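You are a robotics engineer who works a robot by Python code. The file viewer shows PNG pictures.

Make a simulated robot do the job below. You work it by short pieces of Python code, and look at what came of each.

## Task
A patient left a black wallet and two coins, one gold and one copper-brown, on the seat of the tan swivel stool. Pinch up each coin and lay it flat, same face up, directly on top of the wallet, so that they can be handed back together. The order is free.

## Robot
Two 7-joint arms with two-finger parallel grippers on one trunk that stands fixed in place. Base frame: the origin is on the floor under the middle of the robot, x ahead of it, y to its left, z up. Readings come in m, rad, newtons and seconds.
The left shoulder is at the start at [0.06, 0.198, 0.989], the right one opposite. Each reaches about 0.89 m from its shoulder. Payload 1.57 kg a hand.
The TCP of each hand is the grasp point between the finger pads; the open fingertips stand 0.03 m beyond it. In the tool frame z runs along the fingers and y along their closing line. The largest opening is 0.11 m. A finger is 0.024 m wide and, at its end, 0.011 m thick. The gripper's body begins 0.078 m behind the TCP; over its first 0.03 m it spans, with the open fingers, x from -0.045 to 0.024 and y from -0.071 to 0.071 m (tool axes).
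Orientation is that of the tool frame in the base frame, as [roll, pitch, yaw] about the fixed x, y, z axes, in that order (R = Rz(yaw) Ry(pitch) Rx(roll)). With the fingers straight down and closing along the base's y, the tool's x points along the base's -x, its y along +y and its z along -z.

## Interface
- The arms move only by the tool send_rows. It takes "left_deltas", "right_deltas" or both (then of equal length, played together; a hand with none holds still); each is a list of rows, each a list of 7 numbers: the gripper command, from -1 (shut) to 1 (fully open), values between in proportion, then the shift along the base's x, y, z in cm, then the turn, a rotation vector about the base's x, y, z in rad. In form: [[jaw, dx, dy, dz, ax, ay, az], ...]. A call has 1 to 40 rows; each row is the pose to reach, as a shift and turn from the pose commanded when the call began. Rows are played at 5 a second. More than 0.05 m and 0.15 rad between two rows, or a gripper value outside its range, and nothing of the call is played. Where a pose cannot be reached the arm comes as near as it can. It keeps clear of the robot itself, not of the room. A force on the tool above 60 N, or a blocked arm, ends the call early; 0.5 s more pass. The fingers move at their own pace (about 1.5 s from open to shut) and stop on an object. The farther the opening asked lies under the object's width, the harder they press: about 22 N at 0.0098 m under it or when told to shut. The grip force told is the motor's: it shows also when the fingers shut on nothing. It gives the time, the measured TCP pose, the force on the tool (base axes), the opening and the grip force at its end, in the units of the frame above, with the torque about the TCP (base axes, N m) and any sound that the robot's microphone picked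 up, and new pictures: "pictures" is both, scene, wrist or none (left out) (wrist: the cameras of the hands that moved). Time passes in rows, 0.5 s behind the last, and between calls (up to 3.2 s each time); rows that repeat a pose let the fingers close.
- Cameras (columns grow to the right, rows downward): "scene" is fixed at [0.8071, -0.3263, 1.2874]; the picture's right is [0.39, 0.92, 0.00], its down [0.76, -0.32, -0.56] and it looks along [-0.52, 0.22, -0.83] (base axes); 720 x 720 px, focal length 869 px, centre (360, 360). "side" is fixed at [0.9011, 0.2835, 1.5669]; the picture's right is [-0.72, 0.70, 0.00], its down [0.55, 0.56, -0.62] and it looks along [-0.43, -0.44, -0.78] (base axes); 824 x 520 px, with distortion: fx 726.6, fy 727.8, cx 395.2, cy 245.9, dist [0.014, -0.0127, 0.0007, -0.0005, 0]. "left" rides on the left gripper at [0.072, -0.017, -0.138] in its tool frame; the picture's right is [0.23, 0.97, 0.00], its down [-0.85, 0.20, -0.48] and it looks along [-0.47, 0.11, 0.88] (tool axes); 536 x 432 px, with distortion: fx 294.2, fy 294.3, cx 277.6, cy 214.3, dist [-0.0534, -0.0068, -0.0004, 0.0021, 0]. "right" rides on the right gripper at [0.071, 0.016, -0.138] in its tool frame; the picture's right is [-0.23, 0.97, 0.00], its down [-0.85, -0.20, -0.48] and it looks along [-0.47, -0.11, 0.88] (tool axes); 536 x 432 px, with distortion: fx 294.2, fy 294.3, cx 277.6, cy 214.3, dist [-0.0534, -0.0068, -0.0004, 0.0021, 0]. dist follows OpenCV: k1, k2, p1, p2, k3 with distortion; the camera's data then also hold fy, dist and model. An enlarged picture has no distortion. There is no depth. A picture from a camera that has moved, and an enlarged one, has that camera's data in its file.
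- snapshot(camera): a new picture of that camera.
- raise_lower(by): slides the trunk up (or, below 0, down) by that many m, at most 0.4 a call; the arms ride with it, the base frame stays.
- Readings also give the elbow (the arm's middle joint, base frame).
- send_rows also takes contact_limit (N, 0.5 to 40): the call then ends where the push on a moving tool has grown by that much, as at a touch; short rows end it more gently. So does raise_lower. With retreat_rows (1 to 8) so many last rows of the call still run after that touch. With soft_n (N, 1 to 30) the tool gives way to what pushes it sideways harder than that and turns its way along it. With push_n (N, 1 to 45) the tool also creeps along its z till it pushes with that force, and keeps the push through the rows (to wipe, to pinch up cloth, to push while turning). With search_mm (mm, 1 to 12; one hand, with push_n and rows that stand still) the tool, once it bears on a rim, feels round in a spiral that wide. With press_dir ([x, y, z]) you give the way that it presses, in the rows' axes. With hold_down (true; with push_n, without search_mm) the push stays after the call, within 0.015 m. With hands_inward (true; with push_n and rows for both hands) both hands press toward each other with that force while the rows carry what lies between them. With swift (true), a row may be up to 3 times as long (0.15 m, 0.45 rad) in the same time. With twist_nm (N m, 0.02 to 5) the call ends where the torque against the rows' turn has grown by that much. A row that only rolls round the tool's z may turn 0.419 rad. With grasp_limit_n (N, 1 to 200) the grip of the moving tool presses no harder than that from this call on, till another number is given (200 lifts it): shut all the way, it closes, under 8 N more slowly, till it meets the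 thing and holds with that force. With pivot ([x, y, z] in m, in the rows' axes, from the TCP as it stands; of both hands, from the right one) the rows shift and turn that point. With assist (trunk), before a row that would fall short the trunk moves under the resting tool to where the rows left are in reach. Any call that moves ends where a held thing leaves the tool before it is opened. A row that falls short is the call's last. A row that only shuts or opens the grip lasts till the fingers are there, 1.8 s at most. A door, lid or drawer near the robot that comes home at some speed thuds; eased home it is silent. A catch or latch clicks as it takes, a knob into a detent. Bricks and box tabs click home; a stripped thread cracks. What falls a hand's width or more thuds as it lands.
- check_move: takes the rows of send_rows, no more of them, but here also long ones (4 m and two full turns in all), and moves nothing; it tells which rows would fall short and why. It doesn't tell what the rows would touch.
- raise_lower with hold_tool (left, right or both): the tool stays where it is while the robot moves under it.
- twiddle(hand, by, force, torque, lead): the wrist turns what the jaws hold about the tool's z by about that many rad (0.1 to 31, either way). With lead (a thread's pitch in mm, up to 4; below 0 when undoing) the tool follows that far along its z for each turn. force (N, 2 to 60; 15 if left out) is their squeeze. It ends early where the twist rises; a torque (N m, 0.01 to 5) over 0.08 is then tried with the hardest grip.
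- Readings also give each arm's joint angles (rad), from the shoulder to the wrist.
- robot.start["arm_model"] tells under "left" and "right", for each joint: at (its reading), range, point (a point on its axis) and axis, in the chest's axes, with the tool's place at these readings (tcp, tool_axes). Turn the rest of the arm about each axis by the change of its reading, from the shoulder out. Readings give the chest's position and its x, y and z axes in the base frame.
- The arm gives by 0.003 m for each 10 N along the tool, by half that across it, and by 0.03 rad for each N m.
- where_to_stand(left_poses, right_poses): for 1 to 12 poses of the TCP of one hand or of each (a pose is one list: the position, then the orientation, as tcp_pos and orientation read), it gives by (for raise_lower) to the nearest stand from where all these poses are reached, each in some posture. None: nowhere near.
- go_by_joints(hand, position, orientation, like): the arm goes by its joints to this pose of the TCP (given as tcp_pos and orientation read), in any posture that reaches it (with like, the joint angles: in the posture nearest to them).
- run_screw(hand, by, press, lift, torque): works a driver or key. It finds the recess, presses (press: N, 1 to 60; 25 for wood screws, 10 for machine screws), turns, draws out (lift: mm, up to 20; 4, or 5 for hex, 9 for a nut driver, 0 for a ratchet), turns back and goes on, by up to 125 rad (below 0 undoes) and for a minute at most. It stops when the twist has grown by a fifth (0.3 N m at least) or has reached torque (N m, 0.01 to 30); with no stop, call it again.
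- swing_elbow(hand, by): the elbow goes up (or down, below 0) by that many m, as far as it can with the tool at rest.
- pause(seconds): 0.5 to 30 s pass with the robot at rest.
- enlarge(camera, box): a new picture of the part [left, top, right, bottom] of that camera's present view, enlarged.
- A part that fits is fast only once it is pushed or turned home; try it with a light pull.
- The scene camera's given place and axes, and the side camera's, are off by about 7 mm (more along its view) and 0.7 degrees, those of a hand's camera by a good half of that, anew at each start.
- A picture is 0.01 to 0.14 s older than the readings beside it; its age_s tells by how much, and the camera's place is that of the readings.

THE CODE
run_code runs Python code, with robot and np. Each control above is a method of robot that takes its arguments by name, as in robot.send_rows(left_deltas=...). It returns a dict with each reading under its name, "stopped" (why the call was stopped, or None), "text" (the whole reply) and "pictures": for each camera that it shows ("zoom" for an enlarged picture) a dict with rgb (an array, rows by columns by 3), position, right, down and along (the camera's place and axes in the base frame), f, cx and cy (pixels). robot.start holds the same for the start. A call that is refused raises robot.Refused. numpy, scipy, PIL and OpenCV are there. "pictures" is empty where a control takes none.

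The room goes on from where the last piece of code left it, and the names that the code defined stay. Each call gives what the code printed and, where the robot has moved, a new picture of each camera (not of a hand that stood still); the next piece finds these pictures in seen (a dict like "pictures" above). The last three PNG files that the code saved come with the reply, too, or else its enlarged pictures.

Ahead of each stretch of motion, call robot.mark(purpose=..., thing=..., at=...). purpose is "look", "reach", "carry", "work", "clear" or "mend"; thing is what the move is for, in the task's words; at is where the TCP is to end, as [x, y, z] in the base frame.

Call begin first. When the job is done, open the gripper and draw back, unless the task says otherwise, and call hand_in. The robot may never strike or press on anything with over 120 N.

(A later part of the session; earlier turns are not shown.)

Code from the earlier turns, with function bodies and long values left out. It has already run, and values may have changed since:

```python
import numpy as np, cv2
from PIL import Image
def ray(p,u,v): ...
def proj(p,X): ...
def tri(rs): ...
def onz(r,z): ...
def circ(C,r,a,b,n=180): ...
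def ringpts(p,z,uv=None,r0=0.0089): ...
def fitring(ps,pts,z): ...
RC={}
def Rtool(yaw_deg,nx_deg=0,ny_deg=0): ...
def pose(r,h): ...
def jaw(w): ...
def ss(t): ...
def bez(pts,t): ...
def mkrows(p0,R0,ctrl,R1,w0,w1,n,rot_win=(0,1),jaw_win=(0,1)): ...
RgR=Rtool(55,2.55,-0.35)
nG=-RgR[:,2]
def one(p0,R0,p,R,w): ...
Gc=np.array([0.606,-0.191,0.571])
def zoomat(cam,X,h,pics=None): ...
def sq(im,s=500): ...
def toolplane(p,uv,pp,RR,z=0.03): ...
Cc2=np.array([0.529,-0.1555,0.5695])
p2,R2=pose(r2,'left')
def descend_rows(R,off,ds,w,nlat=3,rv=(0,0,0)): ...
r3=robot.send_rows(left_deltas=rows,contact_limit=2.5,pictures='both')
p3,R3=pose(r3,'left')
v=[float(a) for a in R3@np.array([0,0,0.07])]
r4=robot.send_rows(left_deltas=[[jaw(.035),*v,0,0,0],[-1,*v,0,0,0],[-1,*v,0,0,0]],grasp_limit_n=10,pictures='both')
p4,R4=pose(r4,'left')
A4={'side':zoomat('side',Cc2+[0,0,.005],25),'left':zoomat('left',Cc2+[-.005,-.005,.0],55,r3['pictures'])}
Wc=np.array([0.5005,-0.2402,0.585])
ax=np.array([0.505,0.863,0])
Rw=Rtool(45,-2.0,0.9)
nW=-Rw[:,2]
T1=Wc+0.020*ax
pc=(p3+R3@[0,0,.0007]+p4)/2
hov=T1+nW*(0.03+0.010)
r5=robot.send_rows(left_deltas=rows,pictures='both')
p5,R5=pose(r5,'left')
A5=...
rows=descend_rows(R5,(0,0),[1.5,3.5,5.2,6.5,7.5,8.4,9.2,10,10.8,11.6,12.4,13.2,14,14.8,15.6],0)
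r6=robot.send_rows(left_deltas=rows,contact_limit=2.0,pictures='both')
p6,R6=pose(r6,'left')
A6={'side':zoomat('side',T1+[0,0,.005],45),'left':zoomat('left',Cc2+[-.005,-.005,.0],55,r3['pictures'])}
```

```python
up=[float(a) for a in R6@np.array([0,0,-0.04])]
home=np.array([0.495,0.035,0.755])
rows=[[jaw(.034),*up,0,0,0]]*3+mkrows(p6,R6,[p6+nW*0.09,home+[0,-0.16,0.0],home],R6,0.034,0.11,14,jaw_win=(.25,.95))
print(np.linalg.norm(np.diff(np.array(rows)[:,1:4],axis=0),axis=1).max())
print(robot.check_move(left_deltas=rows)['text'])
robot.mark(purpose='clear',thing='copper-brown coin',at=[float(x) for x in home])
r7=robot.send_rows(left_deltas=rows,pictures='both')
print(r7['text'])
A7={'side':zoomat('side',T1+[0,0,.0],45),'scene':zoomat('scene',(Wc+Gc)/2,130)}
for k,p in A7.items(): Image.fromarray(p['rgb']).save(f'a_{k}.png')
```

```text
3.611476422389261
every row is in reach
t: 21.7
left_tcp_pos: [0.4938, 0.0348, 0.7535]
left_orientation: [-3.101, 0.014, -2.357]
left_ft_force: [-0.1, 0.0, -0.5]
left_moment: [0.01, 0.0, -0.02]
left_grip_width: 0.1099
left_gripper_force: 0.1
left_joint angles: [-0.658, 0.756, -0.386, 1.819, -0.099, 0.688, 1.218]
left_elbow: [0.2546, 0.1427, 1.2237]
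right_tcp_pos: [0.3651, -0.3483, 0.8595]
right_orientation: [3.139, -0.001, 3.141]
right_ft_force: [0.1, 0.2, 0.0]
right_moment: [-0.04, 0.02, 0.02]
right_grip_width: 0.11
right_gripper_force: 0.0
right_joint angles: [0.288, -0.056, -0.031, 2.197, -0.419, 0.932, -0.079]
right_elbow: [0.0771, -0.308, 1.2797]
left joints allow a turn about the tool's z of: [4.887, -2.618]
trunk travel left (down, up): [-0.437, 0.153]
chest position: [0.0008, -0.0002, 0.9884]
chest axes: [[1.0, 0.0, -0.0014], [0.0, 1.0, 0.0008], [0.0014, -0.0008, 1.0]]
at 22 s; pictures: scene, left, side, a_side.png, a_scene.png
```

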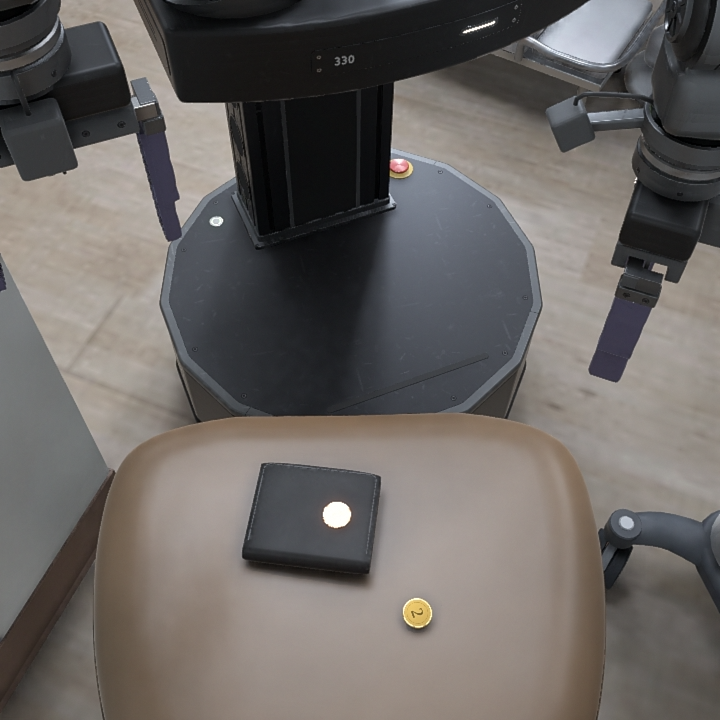

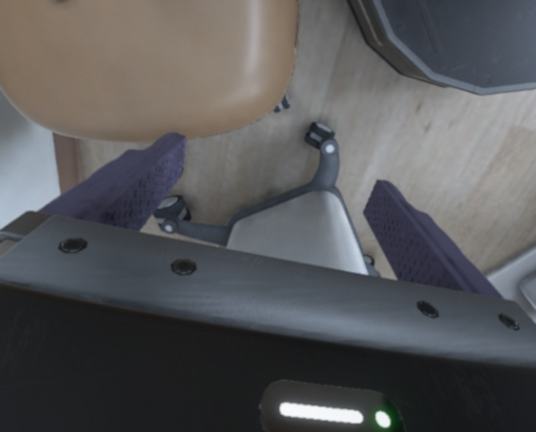

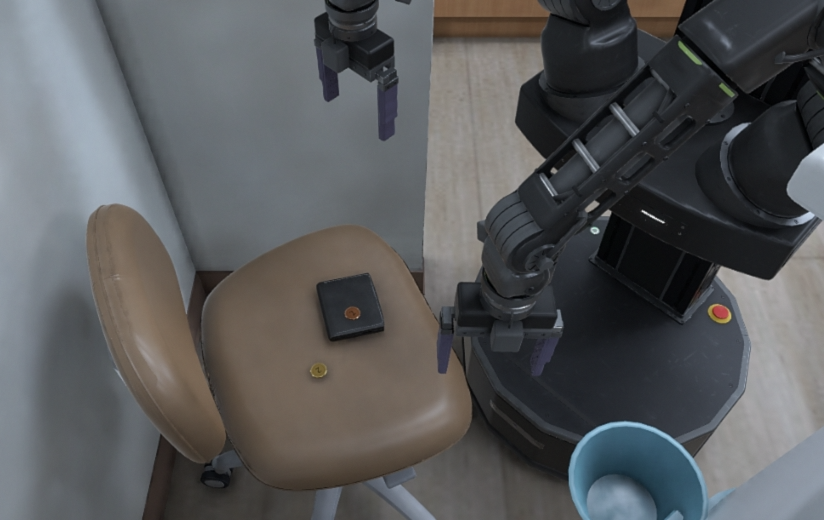

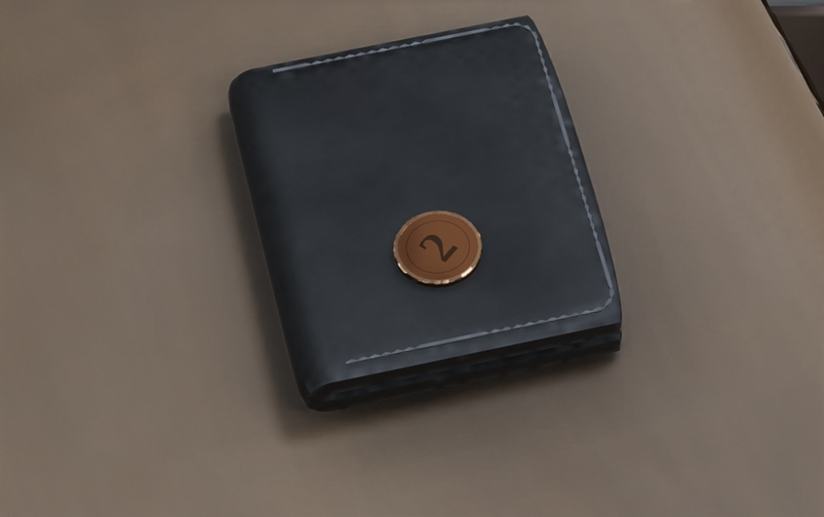

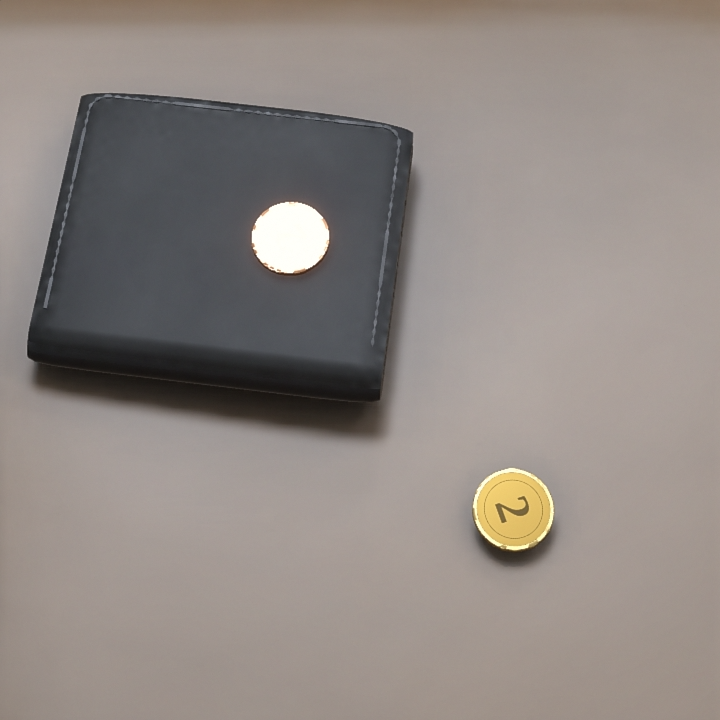

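```python
zc=zoomat('side',T1+[-.008,0,0.002],20)
pt=ringpts(zc,.587)[0]; x,e=fitring([zc],[pt],.587); print('copper on wallet',np.degrees(x[:2]),x[2:],e)
Gc=np.array([0.610,-0.1915,0.570])
pR,RR=pose(r7,'right')
hovG=Gc+nG*(0.03+0.018)
rows=mkrows(pR,RR,[hovG+[-0.03,-0.02,0.14],hovG],RgR,0.11,0.035,18,rot_win=(0,.85),jaw_win=(0.05,.7))
print(np.linalg.norm(np.diff(np.array(rows)[:,1:4],axis=0),axis=1).max())
c=robot.check_move(right_deltas=rows)['text']; print(c)
assert 'every row' in c
robot.mark(purpose='reach',thing='gold coin',at=[float(x) for x in Gc+nG*0.028])
r8=robot.send_rows(right_deltas=rows,pictures='both')
print(r8['text'],hovG)
A8={'scene':zoomat('scene',Gc+[0,0,.015],60),'side':zoomat('side',Gc+[0,0,.015],40),'right':zoomat('right',Gc+[0,0,.012],60,r8['pictures'])}
for k,p in A8.items(): Image.fromarray(p['rgb']).save(f'a_{k}.png')
```

```text
copper on wallet [-1.83414077 -0.22706754] [ 0.5037368  -0.22152826  0.00878365] 0.010378814836439765
3.4068823608378356
every row is in reach
t: 26.4
left_tcp_pos: [0.494, 0.0349, 0.7534]
left_orientation: [-3.102, 0.014, -2.357]
left_ft_force: [-0.8, -0.1, -0.3]
left_moment: [0.0, 0.01, 0.0]
left_grip_width: 0.1099
left_gripper_force: 0.3
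left_joint angles: [-0.66, 0.754, -0.386, 1.822, -0.099, 0.688, 1.22]
left_elbow: [0.2555, 0.142, 1.2228]
right_tcp_pos: [0.6099, -0.1893, 0.62]
right_orientation: [3.104, -0.018, -2.179]
right_ft_force: [-0.5, 0.4, -0.8]
right_moment: [-0.01, -0.04, 0.02]
right_grip_width: 0.0358
right_gripper_force: 0.2
right_joint angles: [0.148, 1.161, 0.134, 1.194, -0.614, 0.901, -0.63]
right_elbow: [0.3551, -0.2676, 1.0593]
right joints allow a turn about the tool's z of: [4.363, -2.618]
trunk travel left (down, up): [-0.437, 0.153]
chest position: [0.0021, -0.0002, 0.988]
chest axes: [[1.0, 0.0, -0.0023], [0.0, 1.0, 0.0005], [0.0023, -0.0005, 1.0]] [ 0.61213554 -0.19179292  0.61795158]
at 26 s; pictures: scene, right, side, a_scene.png, a_side.png, a_right.png
```

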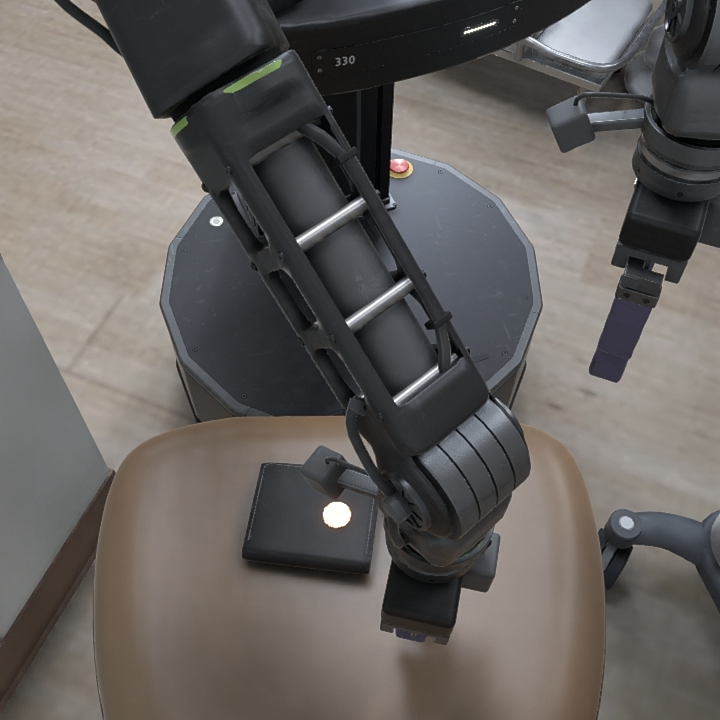

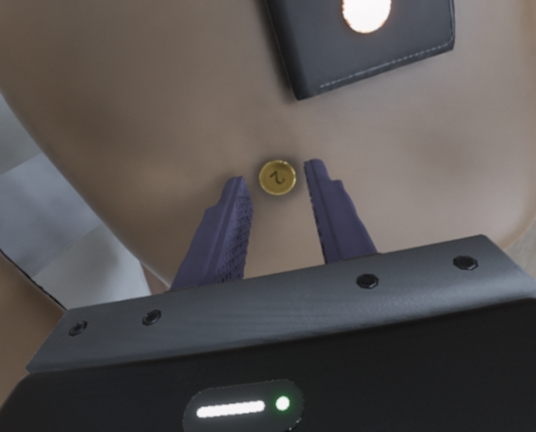

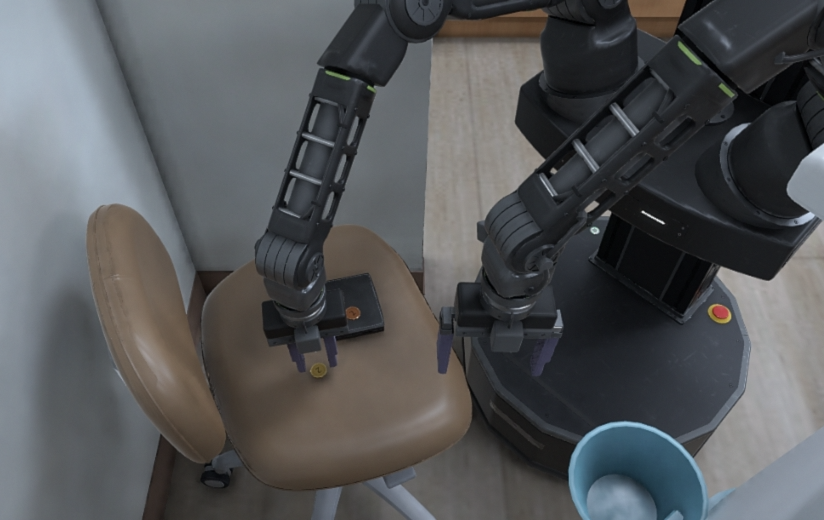

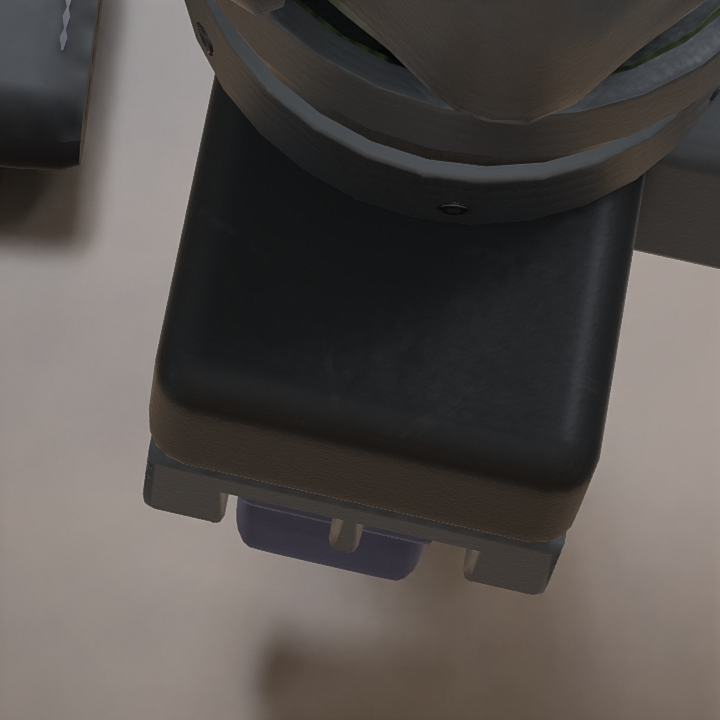

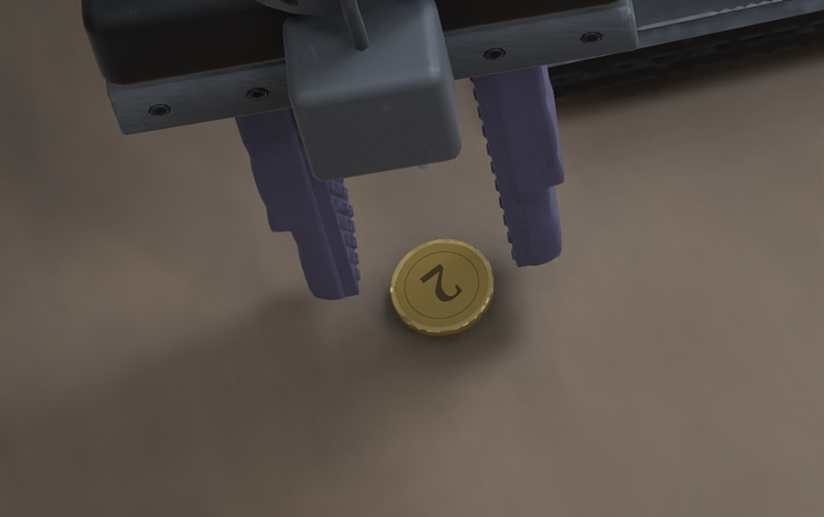

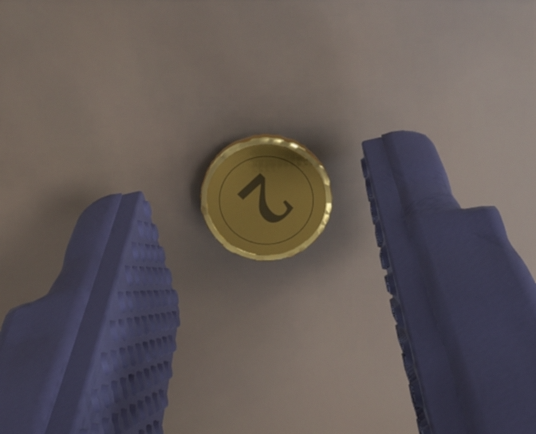

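```python
p8,R8=pose(r8,'right')
fr=[toolplane(A8['right'],uv,p8,R8)*1000 for uv in [(141,191),(363,141),(177,305)]]
fs=[toolplane(A8['side'],uv,p8,R8)*1000 for uv in [(358,294),(518,267)]]
print(np.round(fr,1),np.round(fs,1),sep='\n')
cr=np.array([(fr[0][0]+fr[1][0])/2-11.8,(fr[0][1]+fr[1][1])/2]); cs=np.array([(fs[0][0]+fs[1][0])/2+12,(fs[0][1]+fs[1][1])/2])
pt=ringpts(A8['right'],.570,uv=(266,200))[0]
x,e=fitring([A8['right']],[pt],.570); print(np.degrees(x[:2]),x[2:],e, 'tool',np.degrees(-R8[:2,2]))
uvR=proj(A8['right'],[x[2],x[3],.570])[0]
uvS=proj(A8['side'],[*RC['gold'][1,:2],.569])[0]
print(uvR,uvS)
for h in (.015,.018,.021,.024):
    print(h,[ ((toolplane(A8[c],uv,p8,R8,.03+h)*1000)[:2]-o).round(1) for c,uv,o in (('right',uvR,cr),('side',uvS,cs))])
```

```text
[[ 14.7 -22.   30. ]
 [ 14.7  16.4  30. ]
 [ -7.7 -21.9  30. ]]
[[ -7.3 -15.5  30. ]
 [ -7.2  22.   30. ]]
[ 2.34235588 -0.36205929] [ 0.61055946 -0.19132201  0.00895905] 0.008724264558959693 tool [ 2.35608191 -0.38469733]
[265.74292865 200.74313803] [441.44192632 284.8096643 ]
0.015 [array([-0.6, -0.3]), array([-5.2, -0.3])]
0.018 [array([-1.7, -0.6]), array([-3.6, -0.5])]
0.021 [array([-2.9, -0.9]), array([-2. , -0.7])]
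0.024 [array([-4.1, -1.2]), array([-0.4, -0.9])]
at 26 s; pictures: none, as the robot has not moved
```

```python
rows=descend_rows(R8,(-2.5,-0.7),[2.5,6.5,11,15,18,19.8,21,21.7,22.3,22.9,23.5,24.1,24.7,25.3],0.035)
r9=robot.send_rows(right_deltas=rows,contact_limit=2.5,pictures='both')
print(r9['text'])
p9,R9=pose(r9,'right'); print(R8.T@(p9-p8)*1000)
A9={'side':zoomat('side',Gc+[-.005,0,.005],25),'right':zoomat('right',Gc,55,r9['pictures'])}
for k,p in A9.items(): Image.fromarray(p['rgb']).save(f'a_{k}.png')
```

```text
t: 28.9
left_tcp_pos: [0.494, 0.035, 0.7533]
left_orientation: [-3.102, 0.014, -2.357]
left_ft_force: [0.6, 0.7, -0.7]
left_moment: [-0.06, 0.03, 0.0]
left_grip_width: 0.1099
left_gripper_force: 0.0
left_joint angles: [-0.66, 0.754, -0.386, 1.822, -0.099, 0.688, 1.22]
left_elbow: [0.2555, 0.142, 1.2228]
right_tcp_pos: [0.6127, -0.1894, 0.5981]
right_orientation: [3.101, -0.016, -2.179]
right_ft_force: [-0.2, 0.1, 0.0]
right_moment: [0.01, 0.03, -0.04]
right_grip_width: 0.0358
right_gripper_force: 0.0
right_joint angles: [0.15, 1.22, 0.127, 1.147, -0.616, 0.885, -0.635]
right_elbow: [0.3594, -0.2627, 1.0426]
right joints allow a turn about the tool's z of: [4.363, -2.443]
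trunk travel left (down, up): [-0.437, 0.153]
chest position: [0.0021, -0.0002, 0.9879]
chest axes: [[1.0, 0.0001, -0.0024], [-0.0001, 1.0, 0.0005], [0.0024, -0.0005, 1.0]]
stopped in row 10 (right hand): the force on the tool changed by as much as was asked; the commanded pose now lies on the row's line, as far along as the tool got
[-1.91176896 -3.17529275 21.76517069]
at 29 s; pictures: scene, right, side, a_side.png, a_right.png
```

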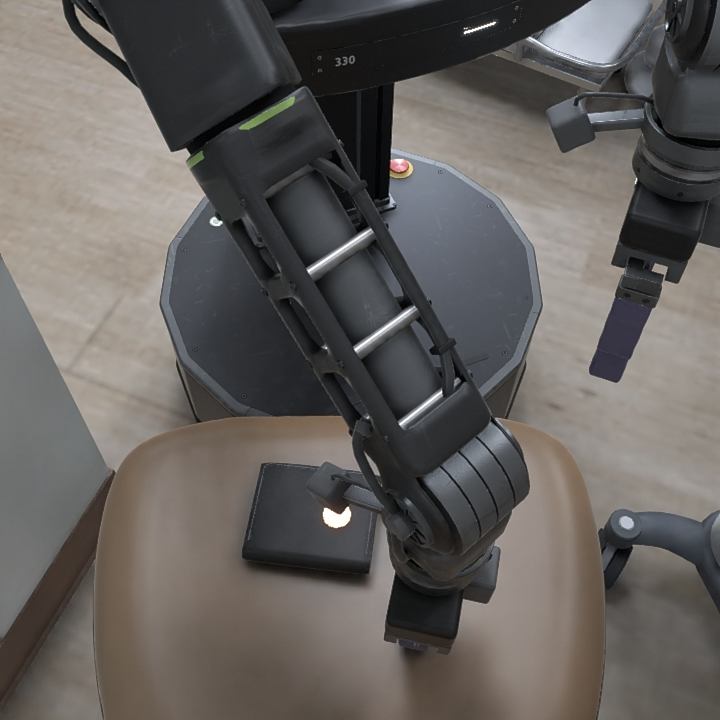

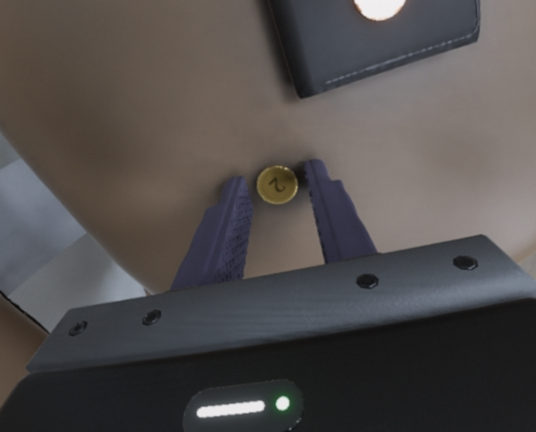

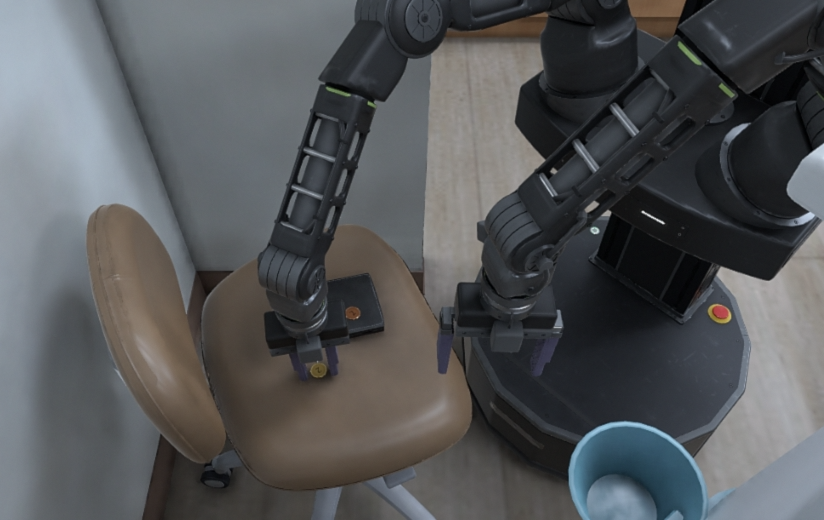

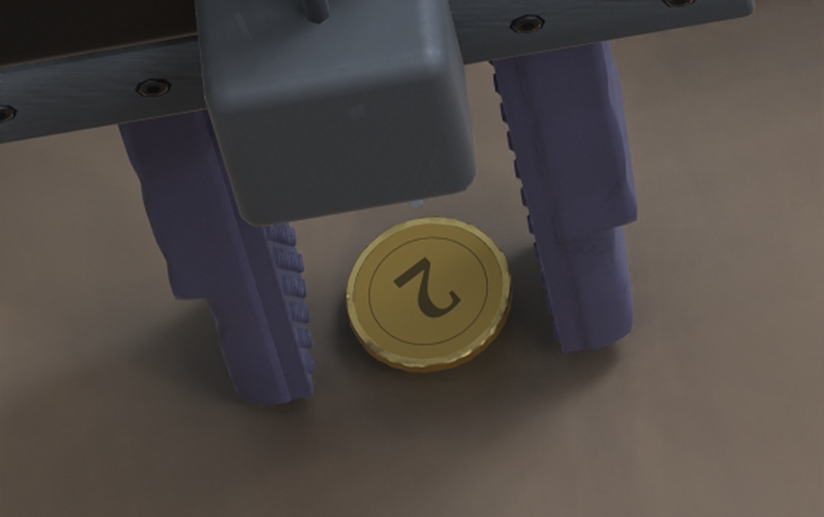

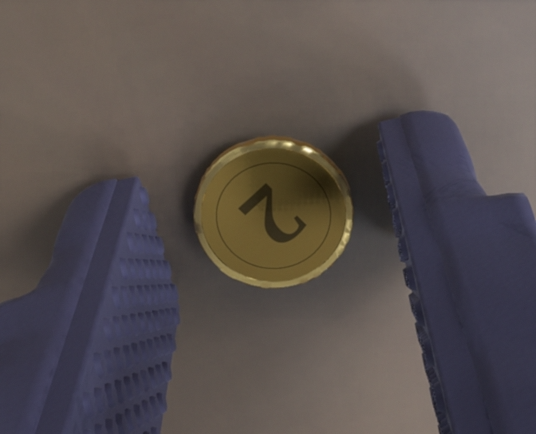

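```python
v=[float(a) for a in R9@np.array([0,0,0.07])]
r10=robot.send_rows(right_deltas=[[jaw(.035),*v,0,0,0],[-1,*v,0,0,0],[-1,*v,0,0,0]],grasp_limit_n=10,pictures='both')
print(r10['text'])
p10,R10=pose(r10,'right'); print(R8.T@(p10-p8)*1000)
A10={'side':zoomat('side',Gc+[-.005,0,.005],25),'right':zoomat('right',Gc,55,r9['pictures'])}
for k,p in A10.items(): Image.fromarray(p['rgb']).save(f'a_{k}.png')
```

```text
t: 30.3
left_tcp_pos: [0.494, 0.035, 0.7534]
left_orientation: [-3.101, 0.014, -2.357]
left_ft_force: [0.2, -0.8, -0.2]
left_mean force: [-0.17, -0.01, -0.16]
left_moment: [0.02, -0.01, -0.04]
left_grip_width: 0.1099
left_gripper_force: 0.0
left_joint angles: [-0.66, 0.756, -0.386, 1.82, -0.099, 0.688, 1.22]
left_elbow: [0.2555, 0.142, 1.2228]
right_tcp_pos: [0.6125, -0.1881, 0.5991]
right_orientation: [3.1, -0.019, -2.182]
right_ft_force: [0.7, 0.9, 3.1]
right_mean force: [0.52, -0.85, 3.49]
right_moment: [-0.04, -0.03, 0.01]
right_grip_width: 0.0232
right_gripper_force: 8.8
right_joint angles: [0.148, 1.22, 0.127, 1.147, -0.616, 0.885, -0.634]
right_elbow: [0.3594, -0.2627, 1.0426]
right joints allow a turn about the tool's z of: [4.363, -2.443]
trunk travel left (down, up): [-0.437, 0.153]
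chest position: [0.002, -0.0002, 0.988]
chest axes: [[1.0, 0.0, -0.0022], [0.0, 1.0, 0.0005], [0.0022, -0.0005, 1.0]]
[-2.84621526 -2.23076383 20.78299188]
at 30 s; pictures: scene, right, side, a_side.png, a_right.png
```

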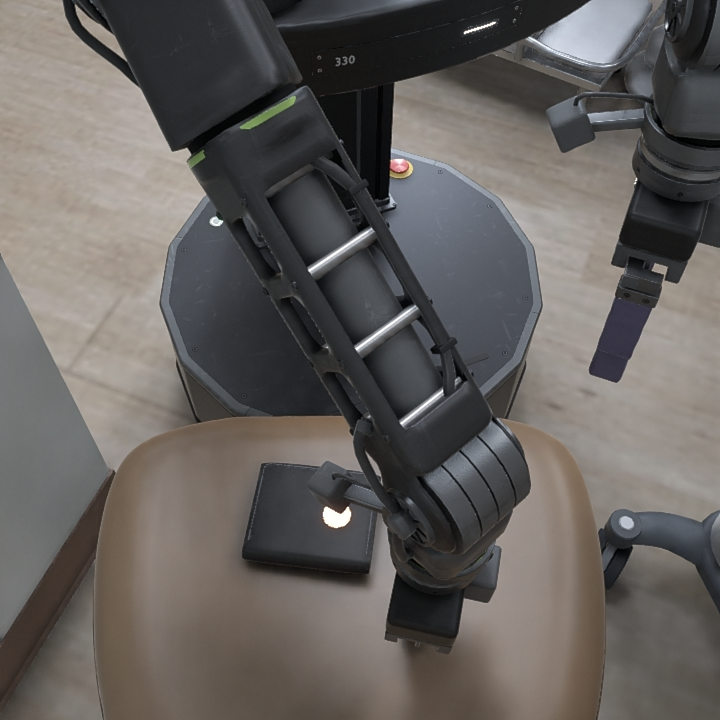

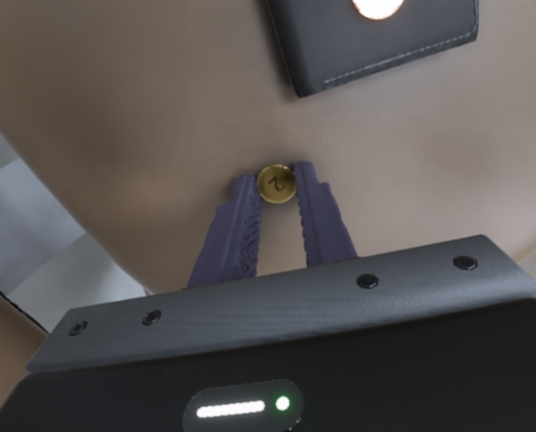

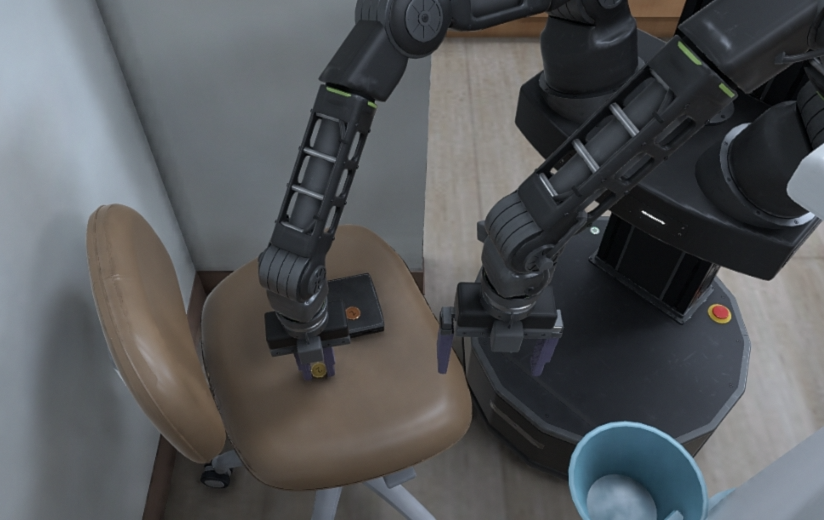

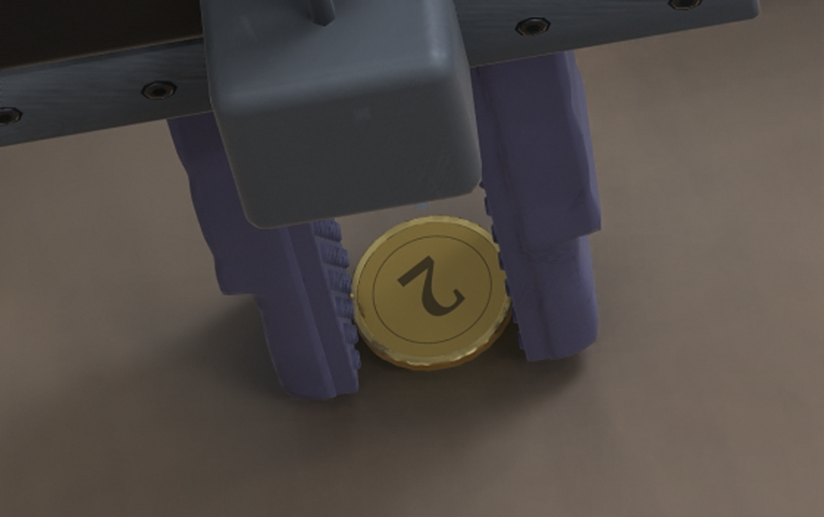

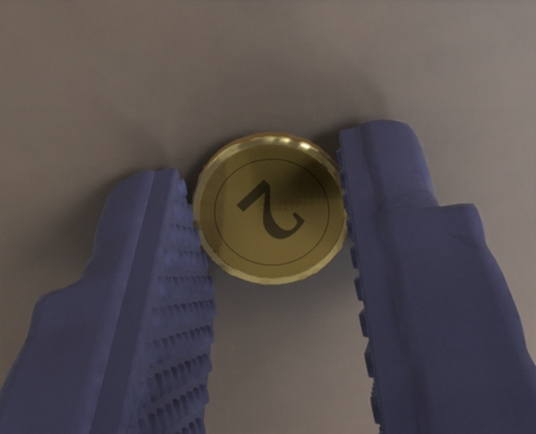

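```python
Rw2=Rtool(55,-1.8,-0.1); nW2=-Rw2[:,2]
T2=Wc-0.019*ax+[0.001,0.002,0.0005]
pc=(p9+p10)/2+R9@[0,0,.0007]
hov=T2+nW2*(0.03+0.010)
rows=mkrows(pc,R10,[pc+[0,0,0.07],hov+[0,0,0.04],hov],Rw2,0,0,15)
robot.mark(purpose='carry',thing='gold coin',at=[float(x) for x in T2+nW2*0.03])
r11=robot.send_rows(right_deltas=rows,pictures='both')
print(r11['text'],hov)
p11,R11=pose(r11,'right')
A11={'side':zoomat('side',Wc+[0,0,.005],45),'right':zoomat('right',Gc,55,r9['pictures']),'scene':zoomat('scene',Wc,85)}
for k,p in A11.items(): Image.fromarray(p['rgb']).save(f'a_{k}.png')
```

```text
t: 33.7
left_tcp_pos: [0.494, 0.0348, 0.7534]
left_orientation: [-3.102, 0.014, -2.357]
left_ft_force: [0.3, 0.0, 0.8]
left_moment: [0.01, 0.01, 0.0]
left_grip_width: 0.1099
left_gripper_force: 0.0
left_joint angles: [-0.66, 0.756, -0.386, 1.82, -0.099, 0.688, 1.22]
left_elbow: [0.2535, 0.1427, 1.2237]
right_tcp_pos: [0.49, -0.2544, 0.6245]
right_orientation: [-3.113, 0.019, -2.179]
right_ft_force: [0.7, 0.4, 0.1]
right_moment: [0.03, -0.03, 0.0]
right_grip_width: 0.0232
right_gripper_force: 8.5
right_joint angles: [0.201, 0.801, -0.021, 1.869, -0.757, 0.475, -0.501]
right_elbow: [0.3013, -0.3114, 1.1501]
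right joints allow a turn about the tool's z of: [4.887, -2.793]
trunk travel left (down, up): [-0.437, 0.153]
chest position: [0.0018, -0.0004, 0.9879]
chest axes: [[1.0, 0.0, -0.0021], [0.0, 1.0, 0.0007], [0.0021, -0.0007, 1.0]] [ 0.49064857 -0.25466678  0.6254802 ]
at 34 s; pictures: scene, right, side, a_side.png, a_right.png, a_scene.png
```

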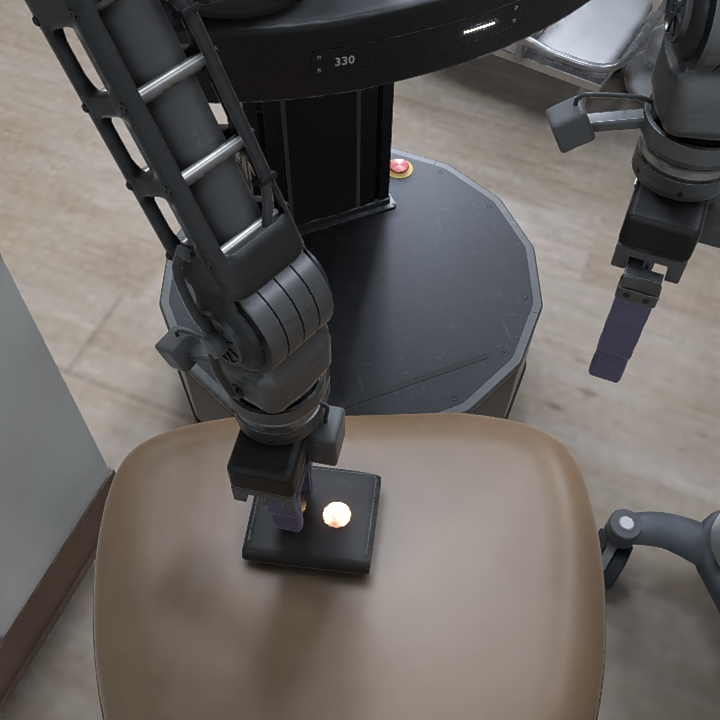

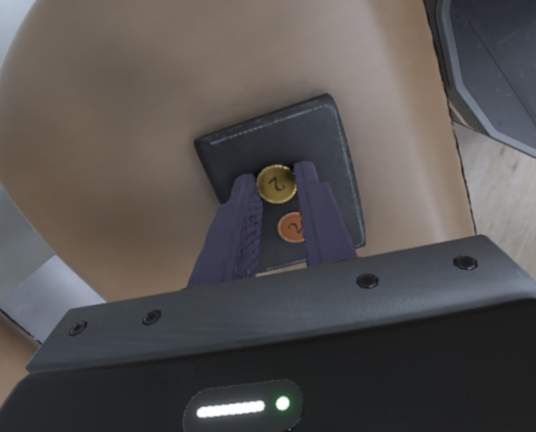

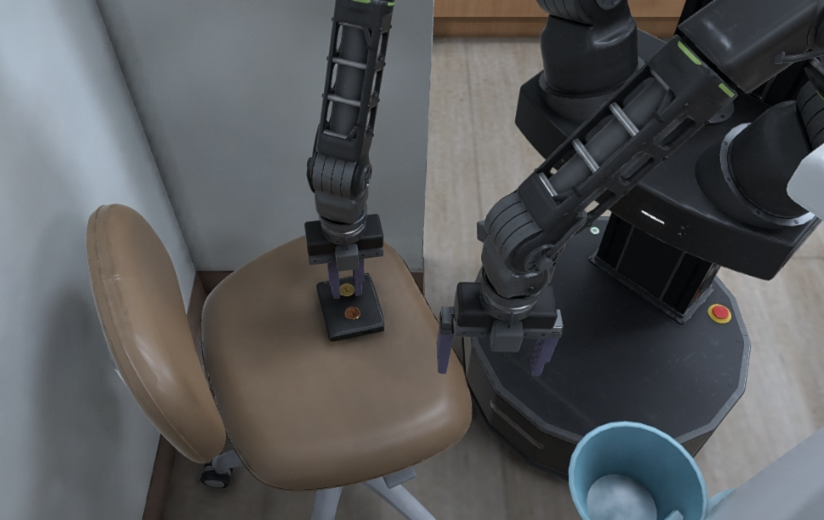

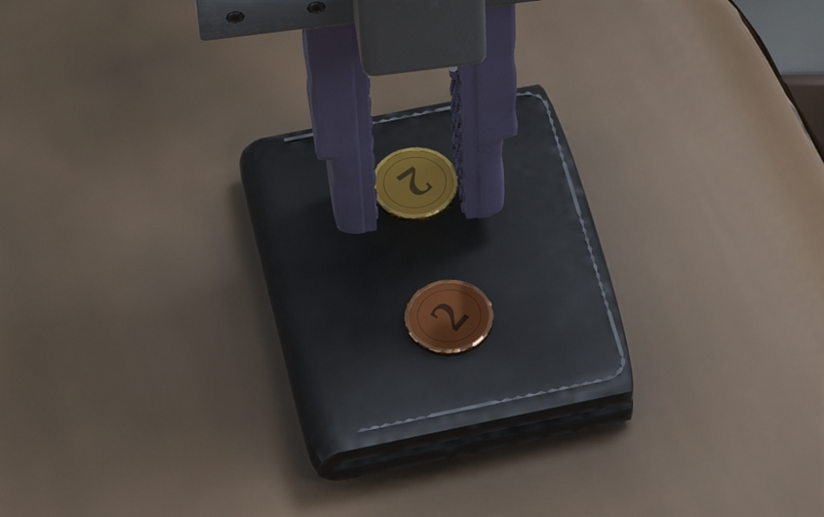

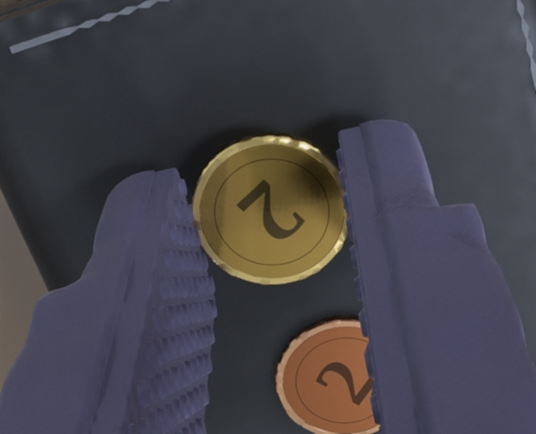

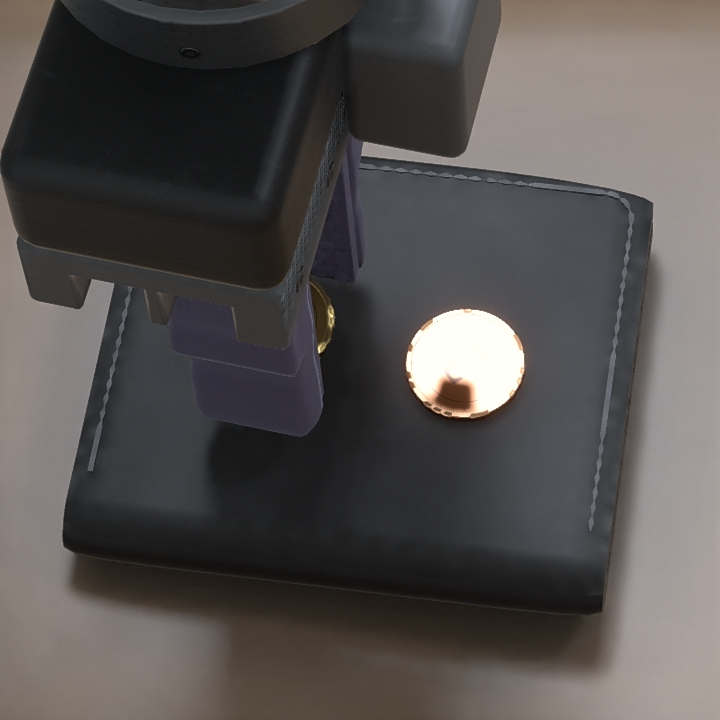

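```python
rows=descend_rows(R11,(0,0),[1.5,3.5,5.5,7.2,8.4,9.2,10,10.8,11.6,12.4,13.2,14,14.8,15.6],0)
r12=robot.send_rows(right_deltas=rows,contact_limit=2.0,pictures='both')
print(r12['text'])
p12,R12=pose(r12,'right'); print(R11.T@(p12-p11)*1000)
A12={'side':zoomat('side',Wc+[0,0,.005],45),'right':zoomat('right',Gc,55,r9['pictures'])}
for k,p in A12.items(): Image.fromarray(p['rgb']).save(f'a_{k}.png')
```

```text
t: 36.8
left_tcp_pos: [0.494, 0.0348, 0.7534]
left_orientation: [-3.102, 0.014, -2.357]
left_ft_force: [-1.2, 0.7, 0.1]
left_moment: [-0.03, 0.0, -0.02]
left_grip_width: 0.1099
left_gripper_force: 0.1
left_joint angles: [-0.66, 0.756, -0.386, 1.82, -0.099, 0.688, 1.22]
left_elbow: [0.2557, 0.1418, 1.2224]
right_tcp_pos: [0.4904, -0.2544, 0.6131]
right_orientation: [-3.113, 0.019, -2.179]
right_ft_force: [0.0, 0.7, 1.1]
right_moment: [0.02, 0.01, -0.04]
right_grip_width: 0.0232
right_gripper_force: 8.5
right_joint angles: [0.202, 0.829, -0.031, 1.857, -0.766, 0.454, -0.496]
right_elbow: [0.3078, -0.3092, 1.1396]
right joints allow a turn about the tool's z of: [4.887, -2.793]
trunk travel left (down, up): [-0.437, 0.153]
chest position: [0.0018, -0.0004, 0.9879]
chest axes: [[1.0, 0.0, -0.002], [0.0, 1.0, 0.0007], [0.002, -0.0007, 1.0]]
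stopped in row 13 (right hand): the force on the tool changed by as much as was asked; the commanded pose now lies on the row's line, as far along as the tool got
[-1.19294508e-02 -2.15896727e-03  1.14070089e+01]
at 37 s; pictures: scene, right, side, a_side.png, a_right.png
```

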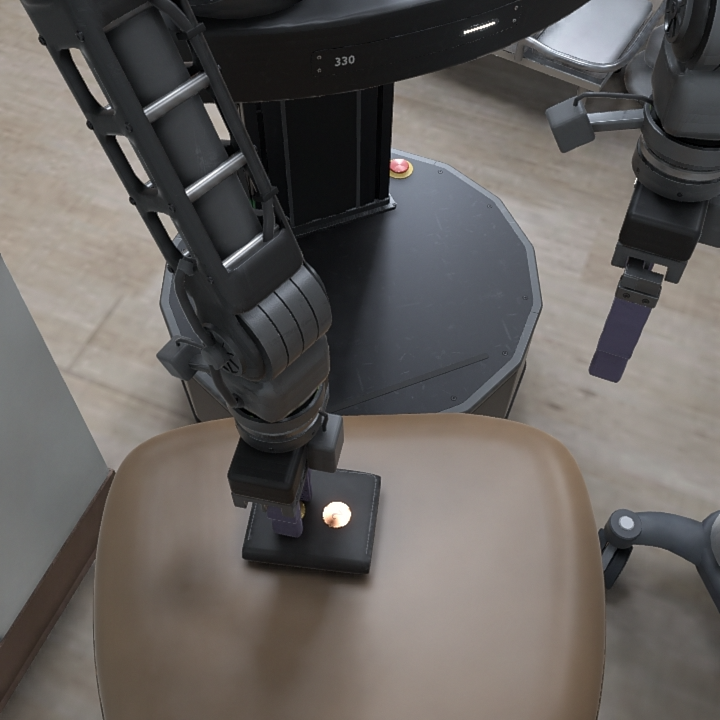

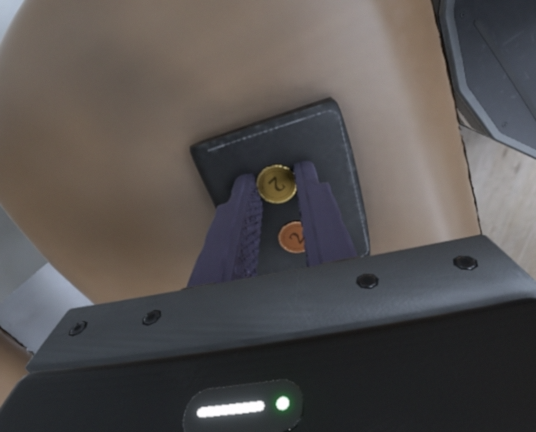

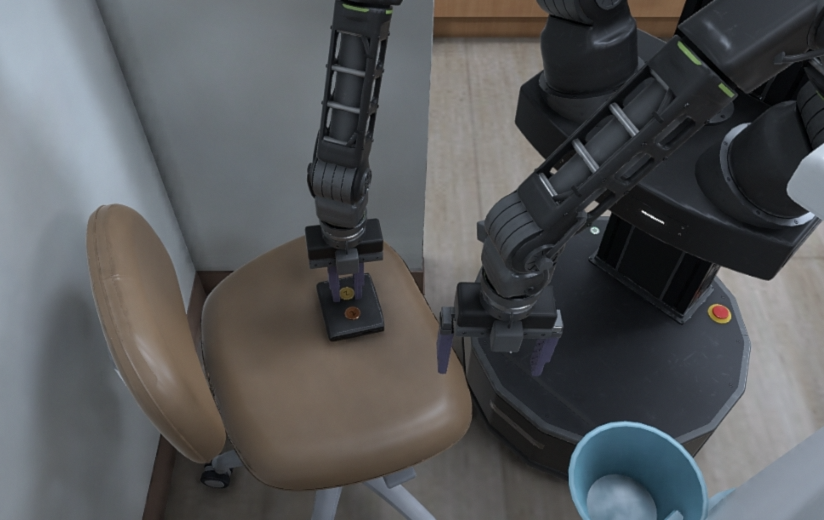

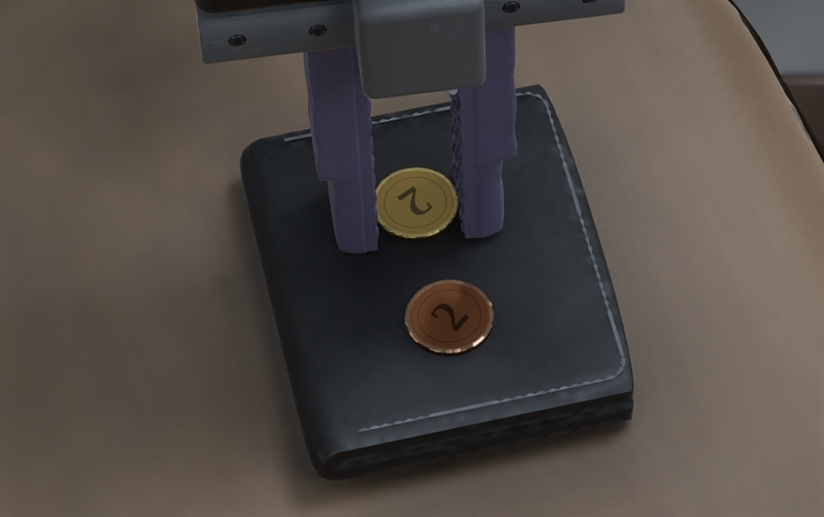

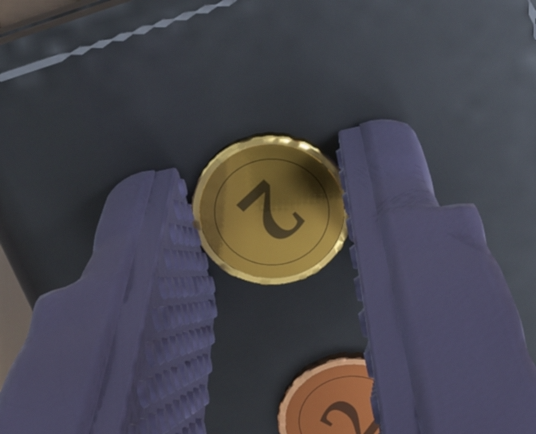

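```python
up=[float(a) for a in R12@np.array([0,0,-0.06])]
homeR=np.array([0.425,-0.29,0.78])
rows=[[jaw(.034),*up,0,0,0]]*3+mkrows(p12,R12,[p12+nW2*0.10,homeR],R12,0.034,0.11,11,jaw_win=(.25,.95))
c=robot.check_move(right_deltas=rows)['text']; print(c); assert 'every row' in c
robot.mark(purpose='clear',thing='gold coin',at=[float(x) for x in homeR])
r13=robot.send_rows(right_deltas=rows,pictures='both')
print(r13['text'])
for n,X in (('copper',T1+[-.008,0,.002]),('gold',T2+[-.008,0,.002])):
    zc=zoomat('side',X,14)
    pt=ringpts(zc,.587)[0]; x,e=fitring([zc],[pt],.587); print(n,np.degrees(x[:2]),x[2:],e)
A13={'side':zoomat('side',Wc+[0,0,.005],45),'scene':robot.enlarge(camera='scene',box=[230,440,400,610])['pictures']['zoom']}
for k,p in A13.items(): Image.fromarray(p['rgb']).save(f'a_{k}.png')
```

```text
every row is in reach
t: 40.2
left_tcp_pos: [0.494, 0.0348, 0.7534]
left_orientation: [-3.102, 0.014, -2.357]
left_ft_force: [0.7, -0.7, -0.7]
left_moment: [0.03, 0.02, -0.03]
left_grip_width: 0.1099
left_gripper_force: 0.0
left_joint angles: [-0.658, 0.757, -0.386, 1.819, -0.099, 0.688, 1.218]
left_elbow: [0.2557, 0.1418, 1.2224]
right_tcp_pos: [0.4258, -0.2896, 0.7798]
right_orientation: [-3.113, 0.02, -2.179]
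right_ft_force: [0.3, -0.4, 0.2]
right_moment: [-0.02, 0.0, -0.02]
right_grip_width: 0.1101
right_gripper_force: 0.1
right_joint angles: [0.293, 0.253, 0.093, 2.157, -0.571, 0.703, -0.738]
right_elbow: [0.1659, -0.3249, 1.2482]
right joints allow a turn about the tool's z of: [5.061, -2.443]
trunk travel left (down, up): [-0.437, 0.153]
chest position: [0.0007, -0.0012, 0.9888]
chest axes: [[1.0, 0.0, -0.0017], [0.0, 1.0, 0.0008], [0.0017, -0.0008, 1.0]]
copper [-1.81283397 -0.19152549] [ 0.5035728  -0.22147938  0.00877966] 0.011371007502037657
gold [-1.82073354 -0.21627232] [ 0.4858613  -0.25605178  0.00877364] 0.01290695858099846
at 40 s; pictures: scene, right, side, a_side.png, a_scene.png
```

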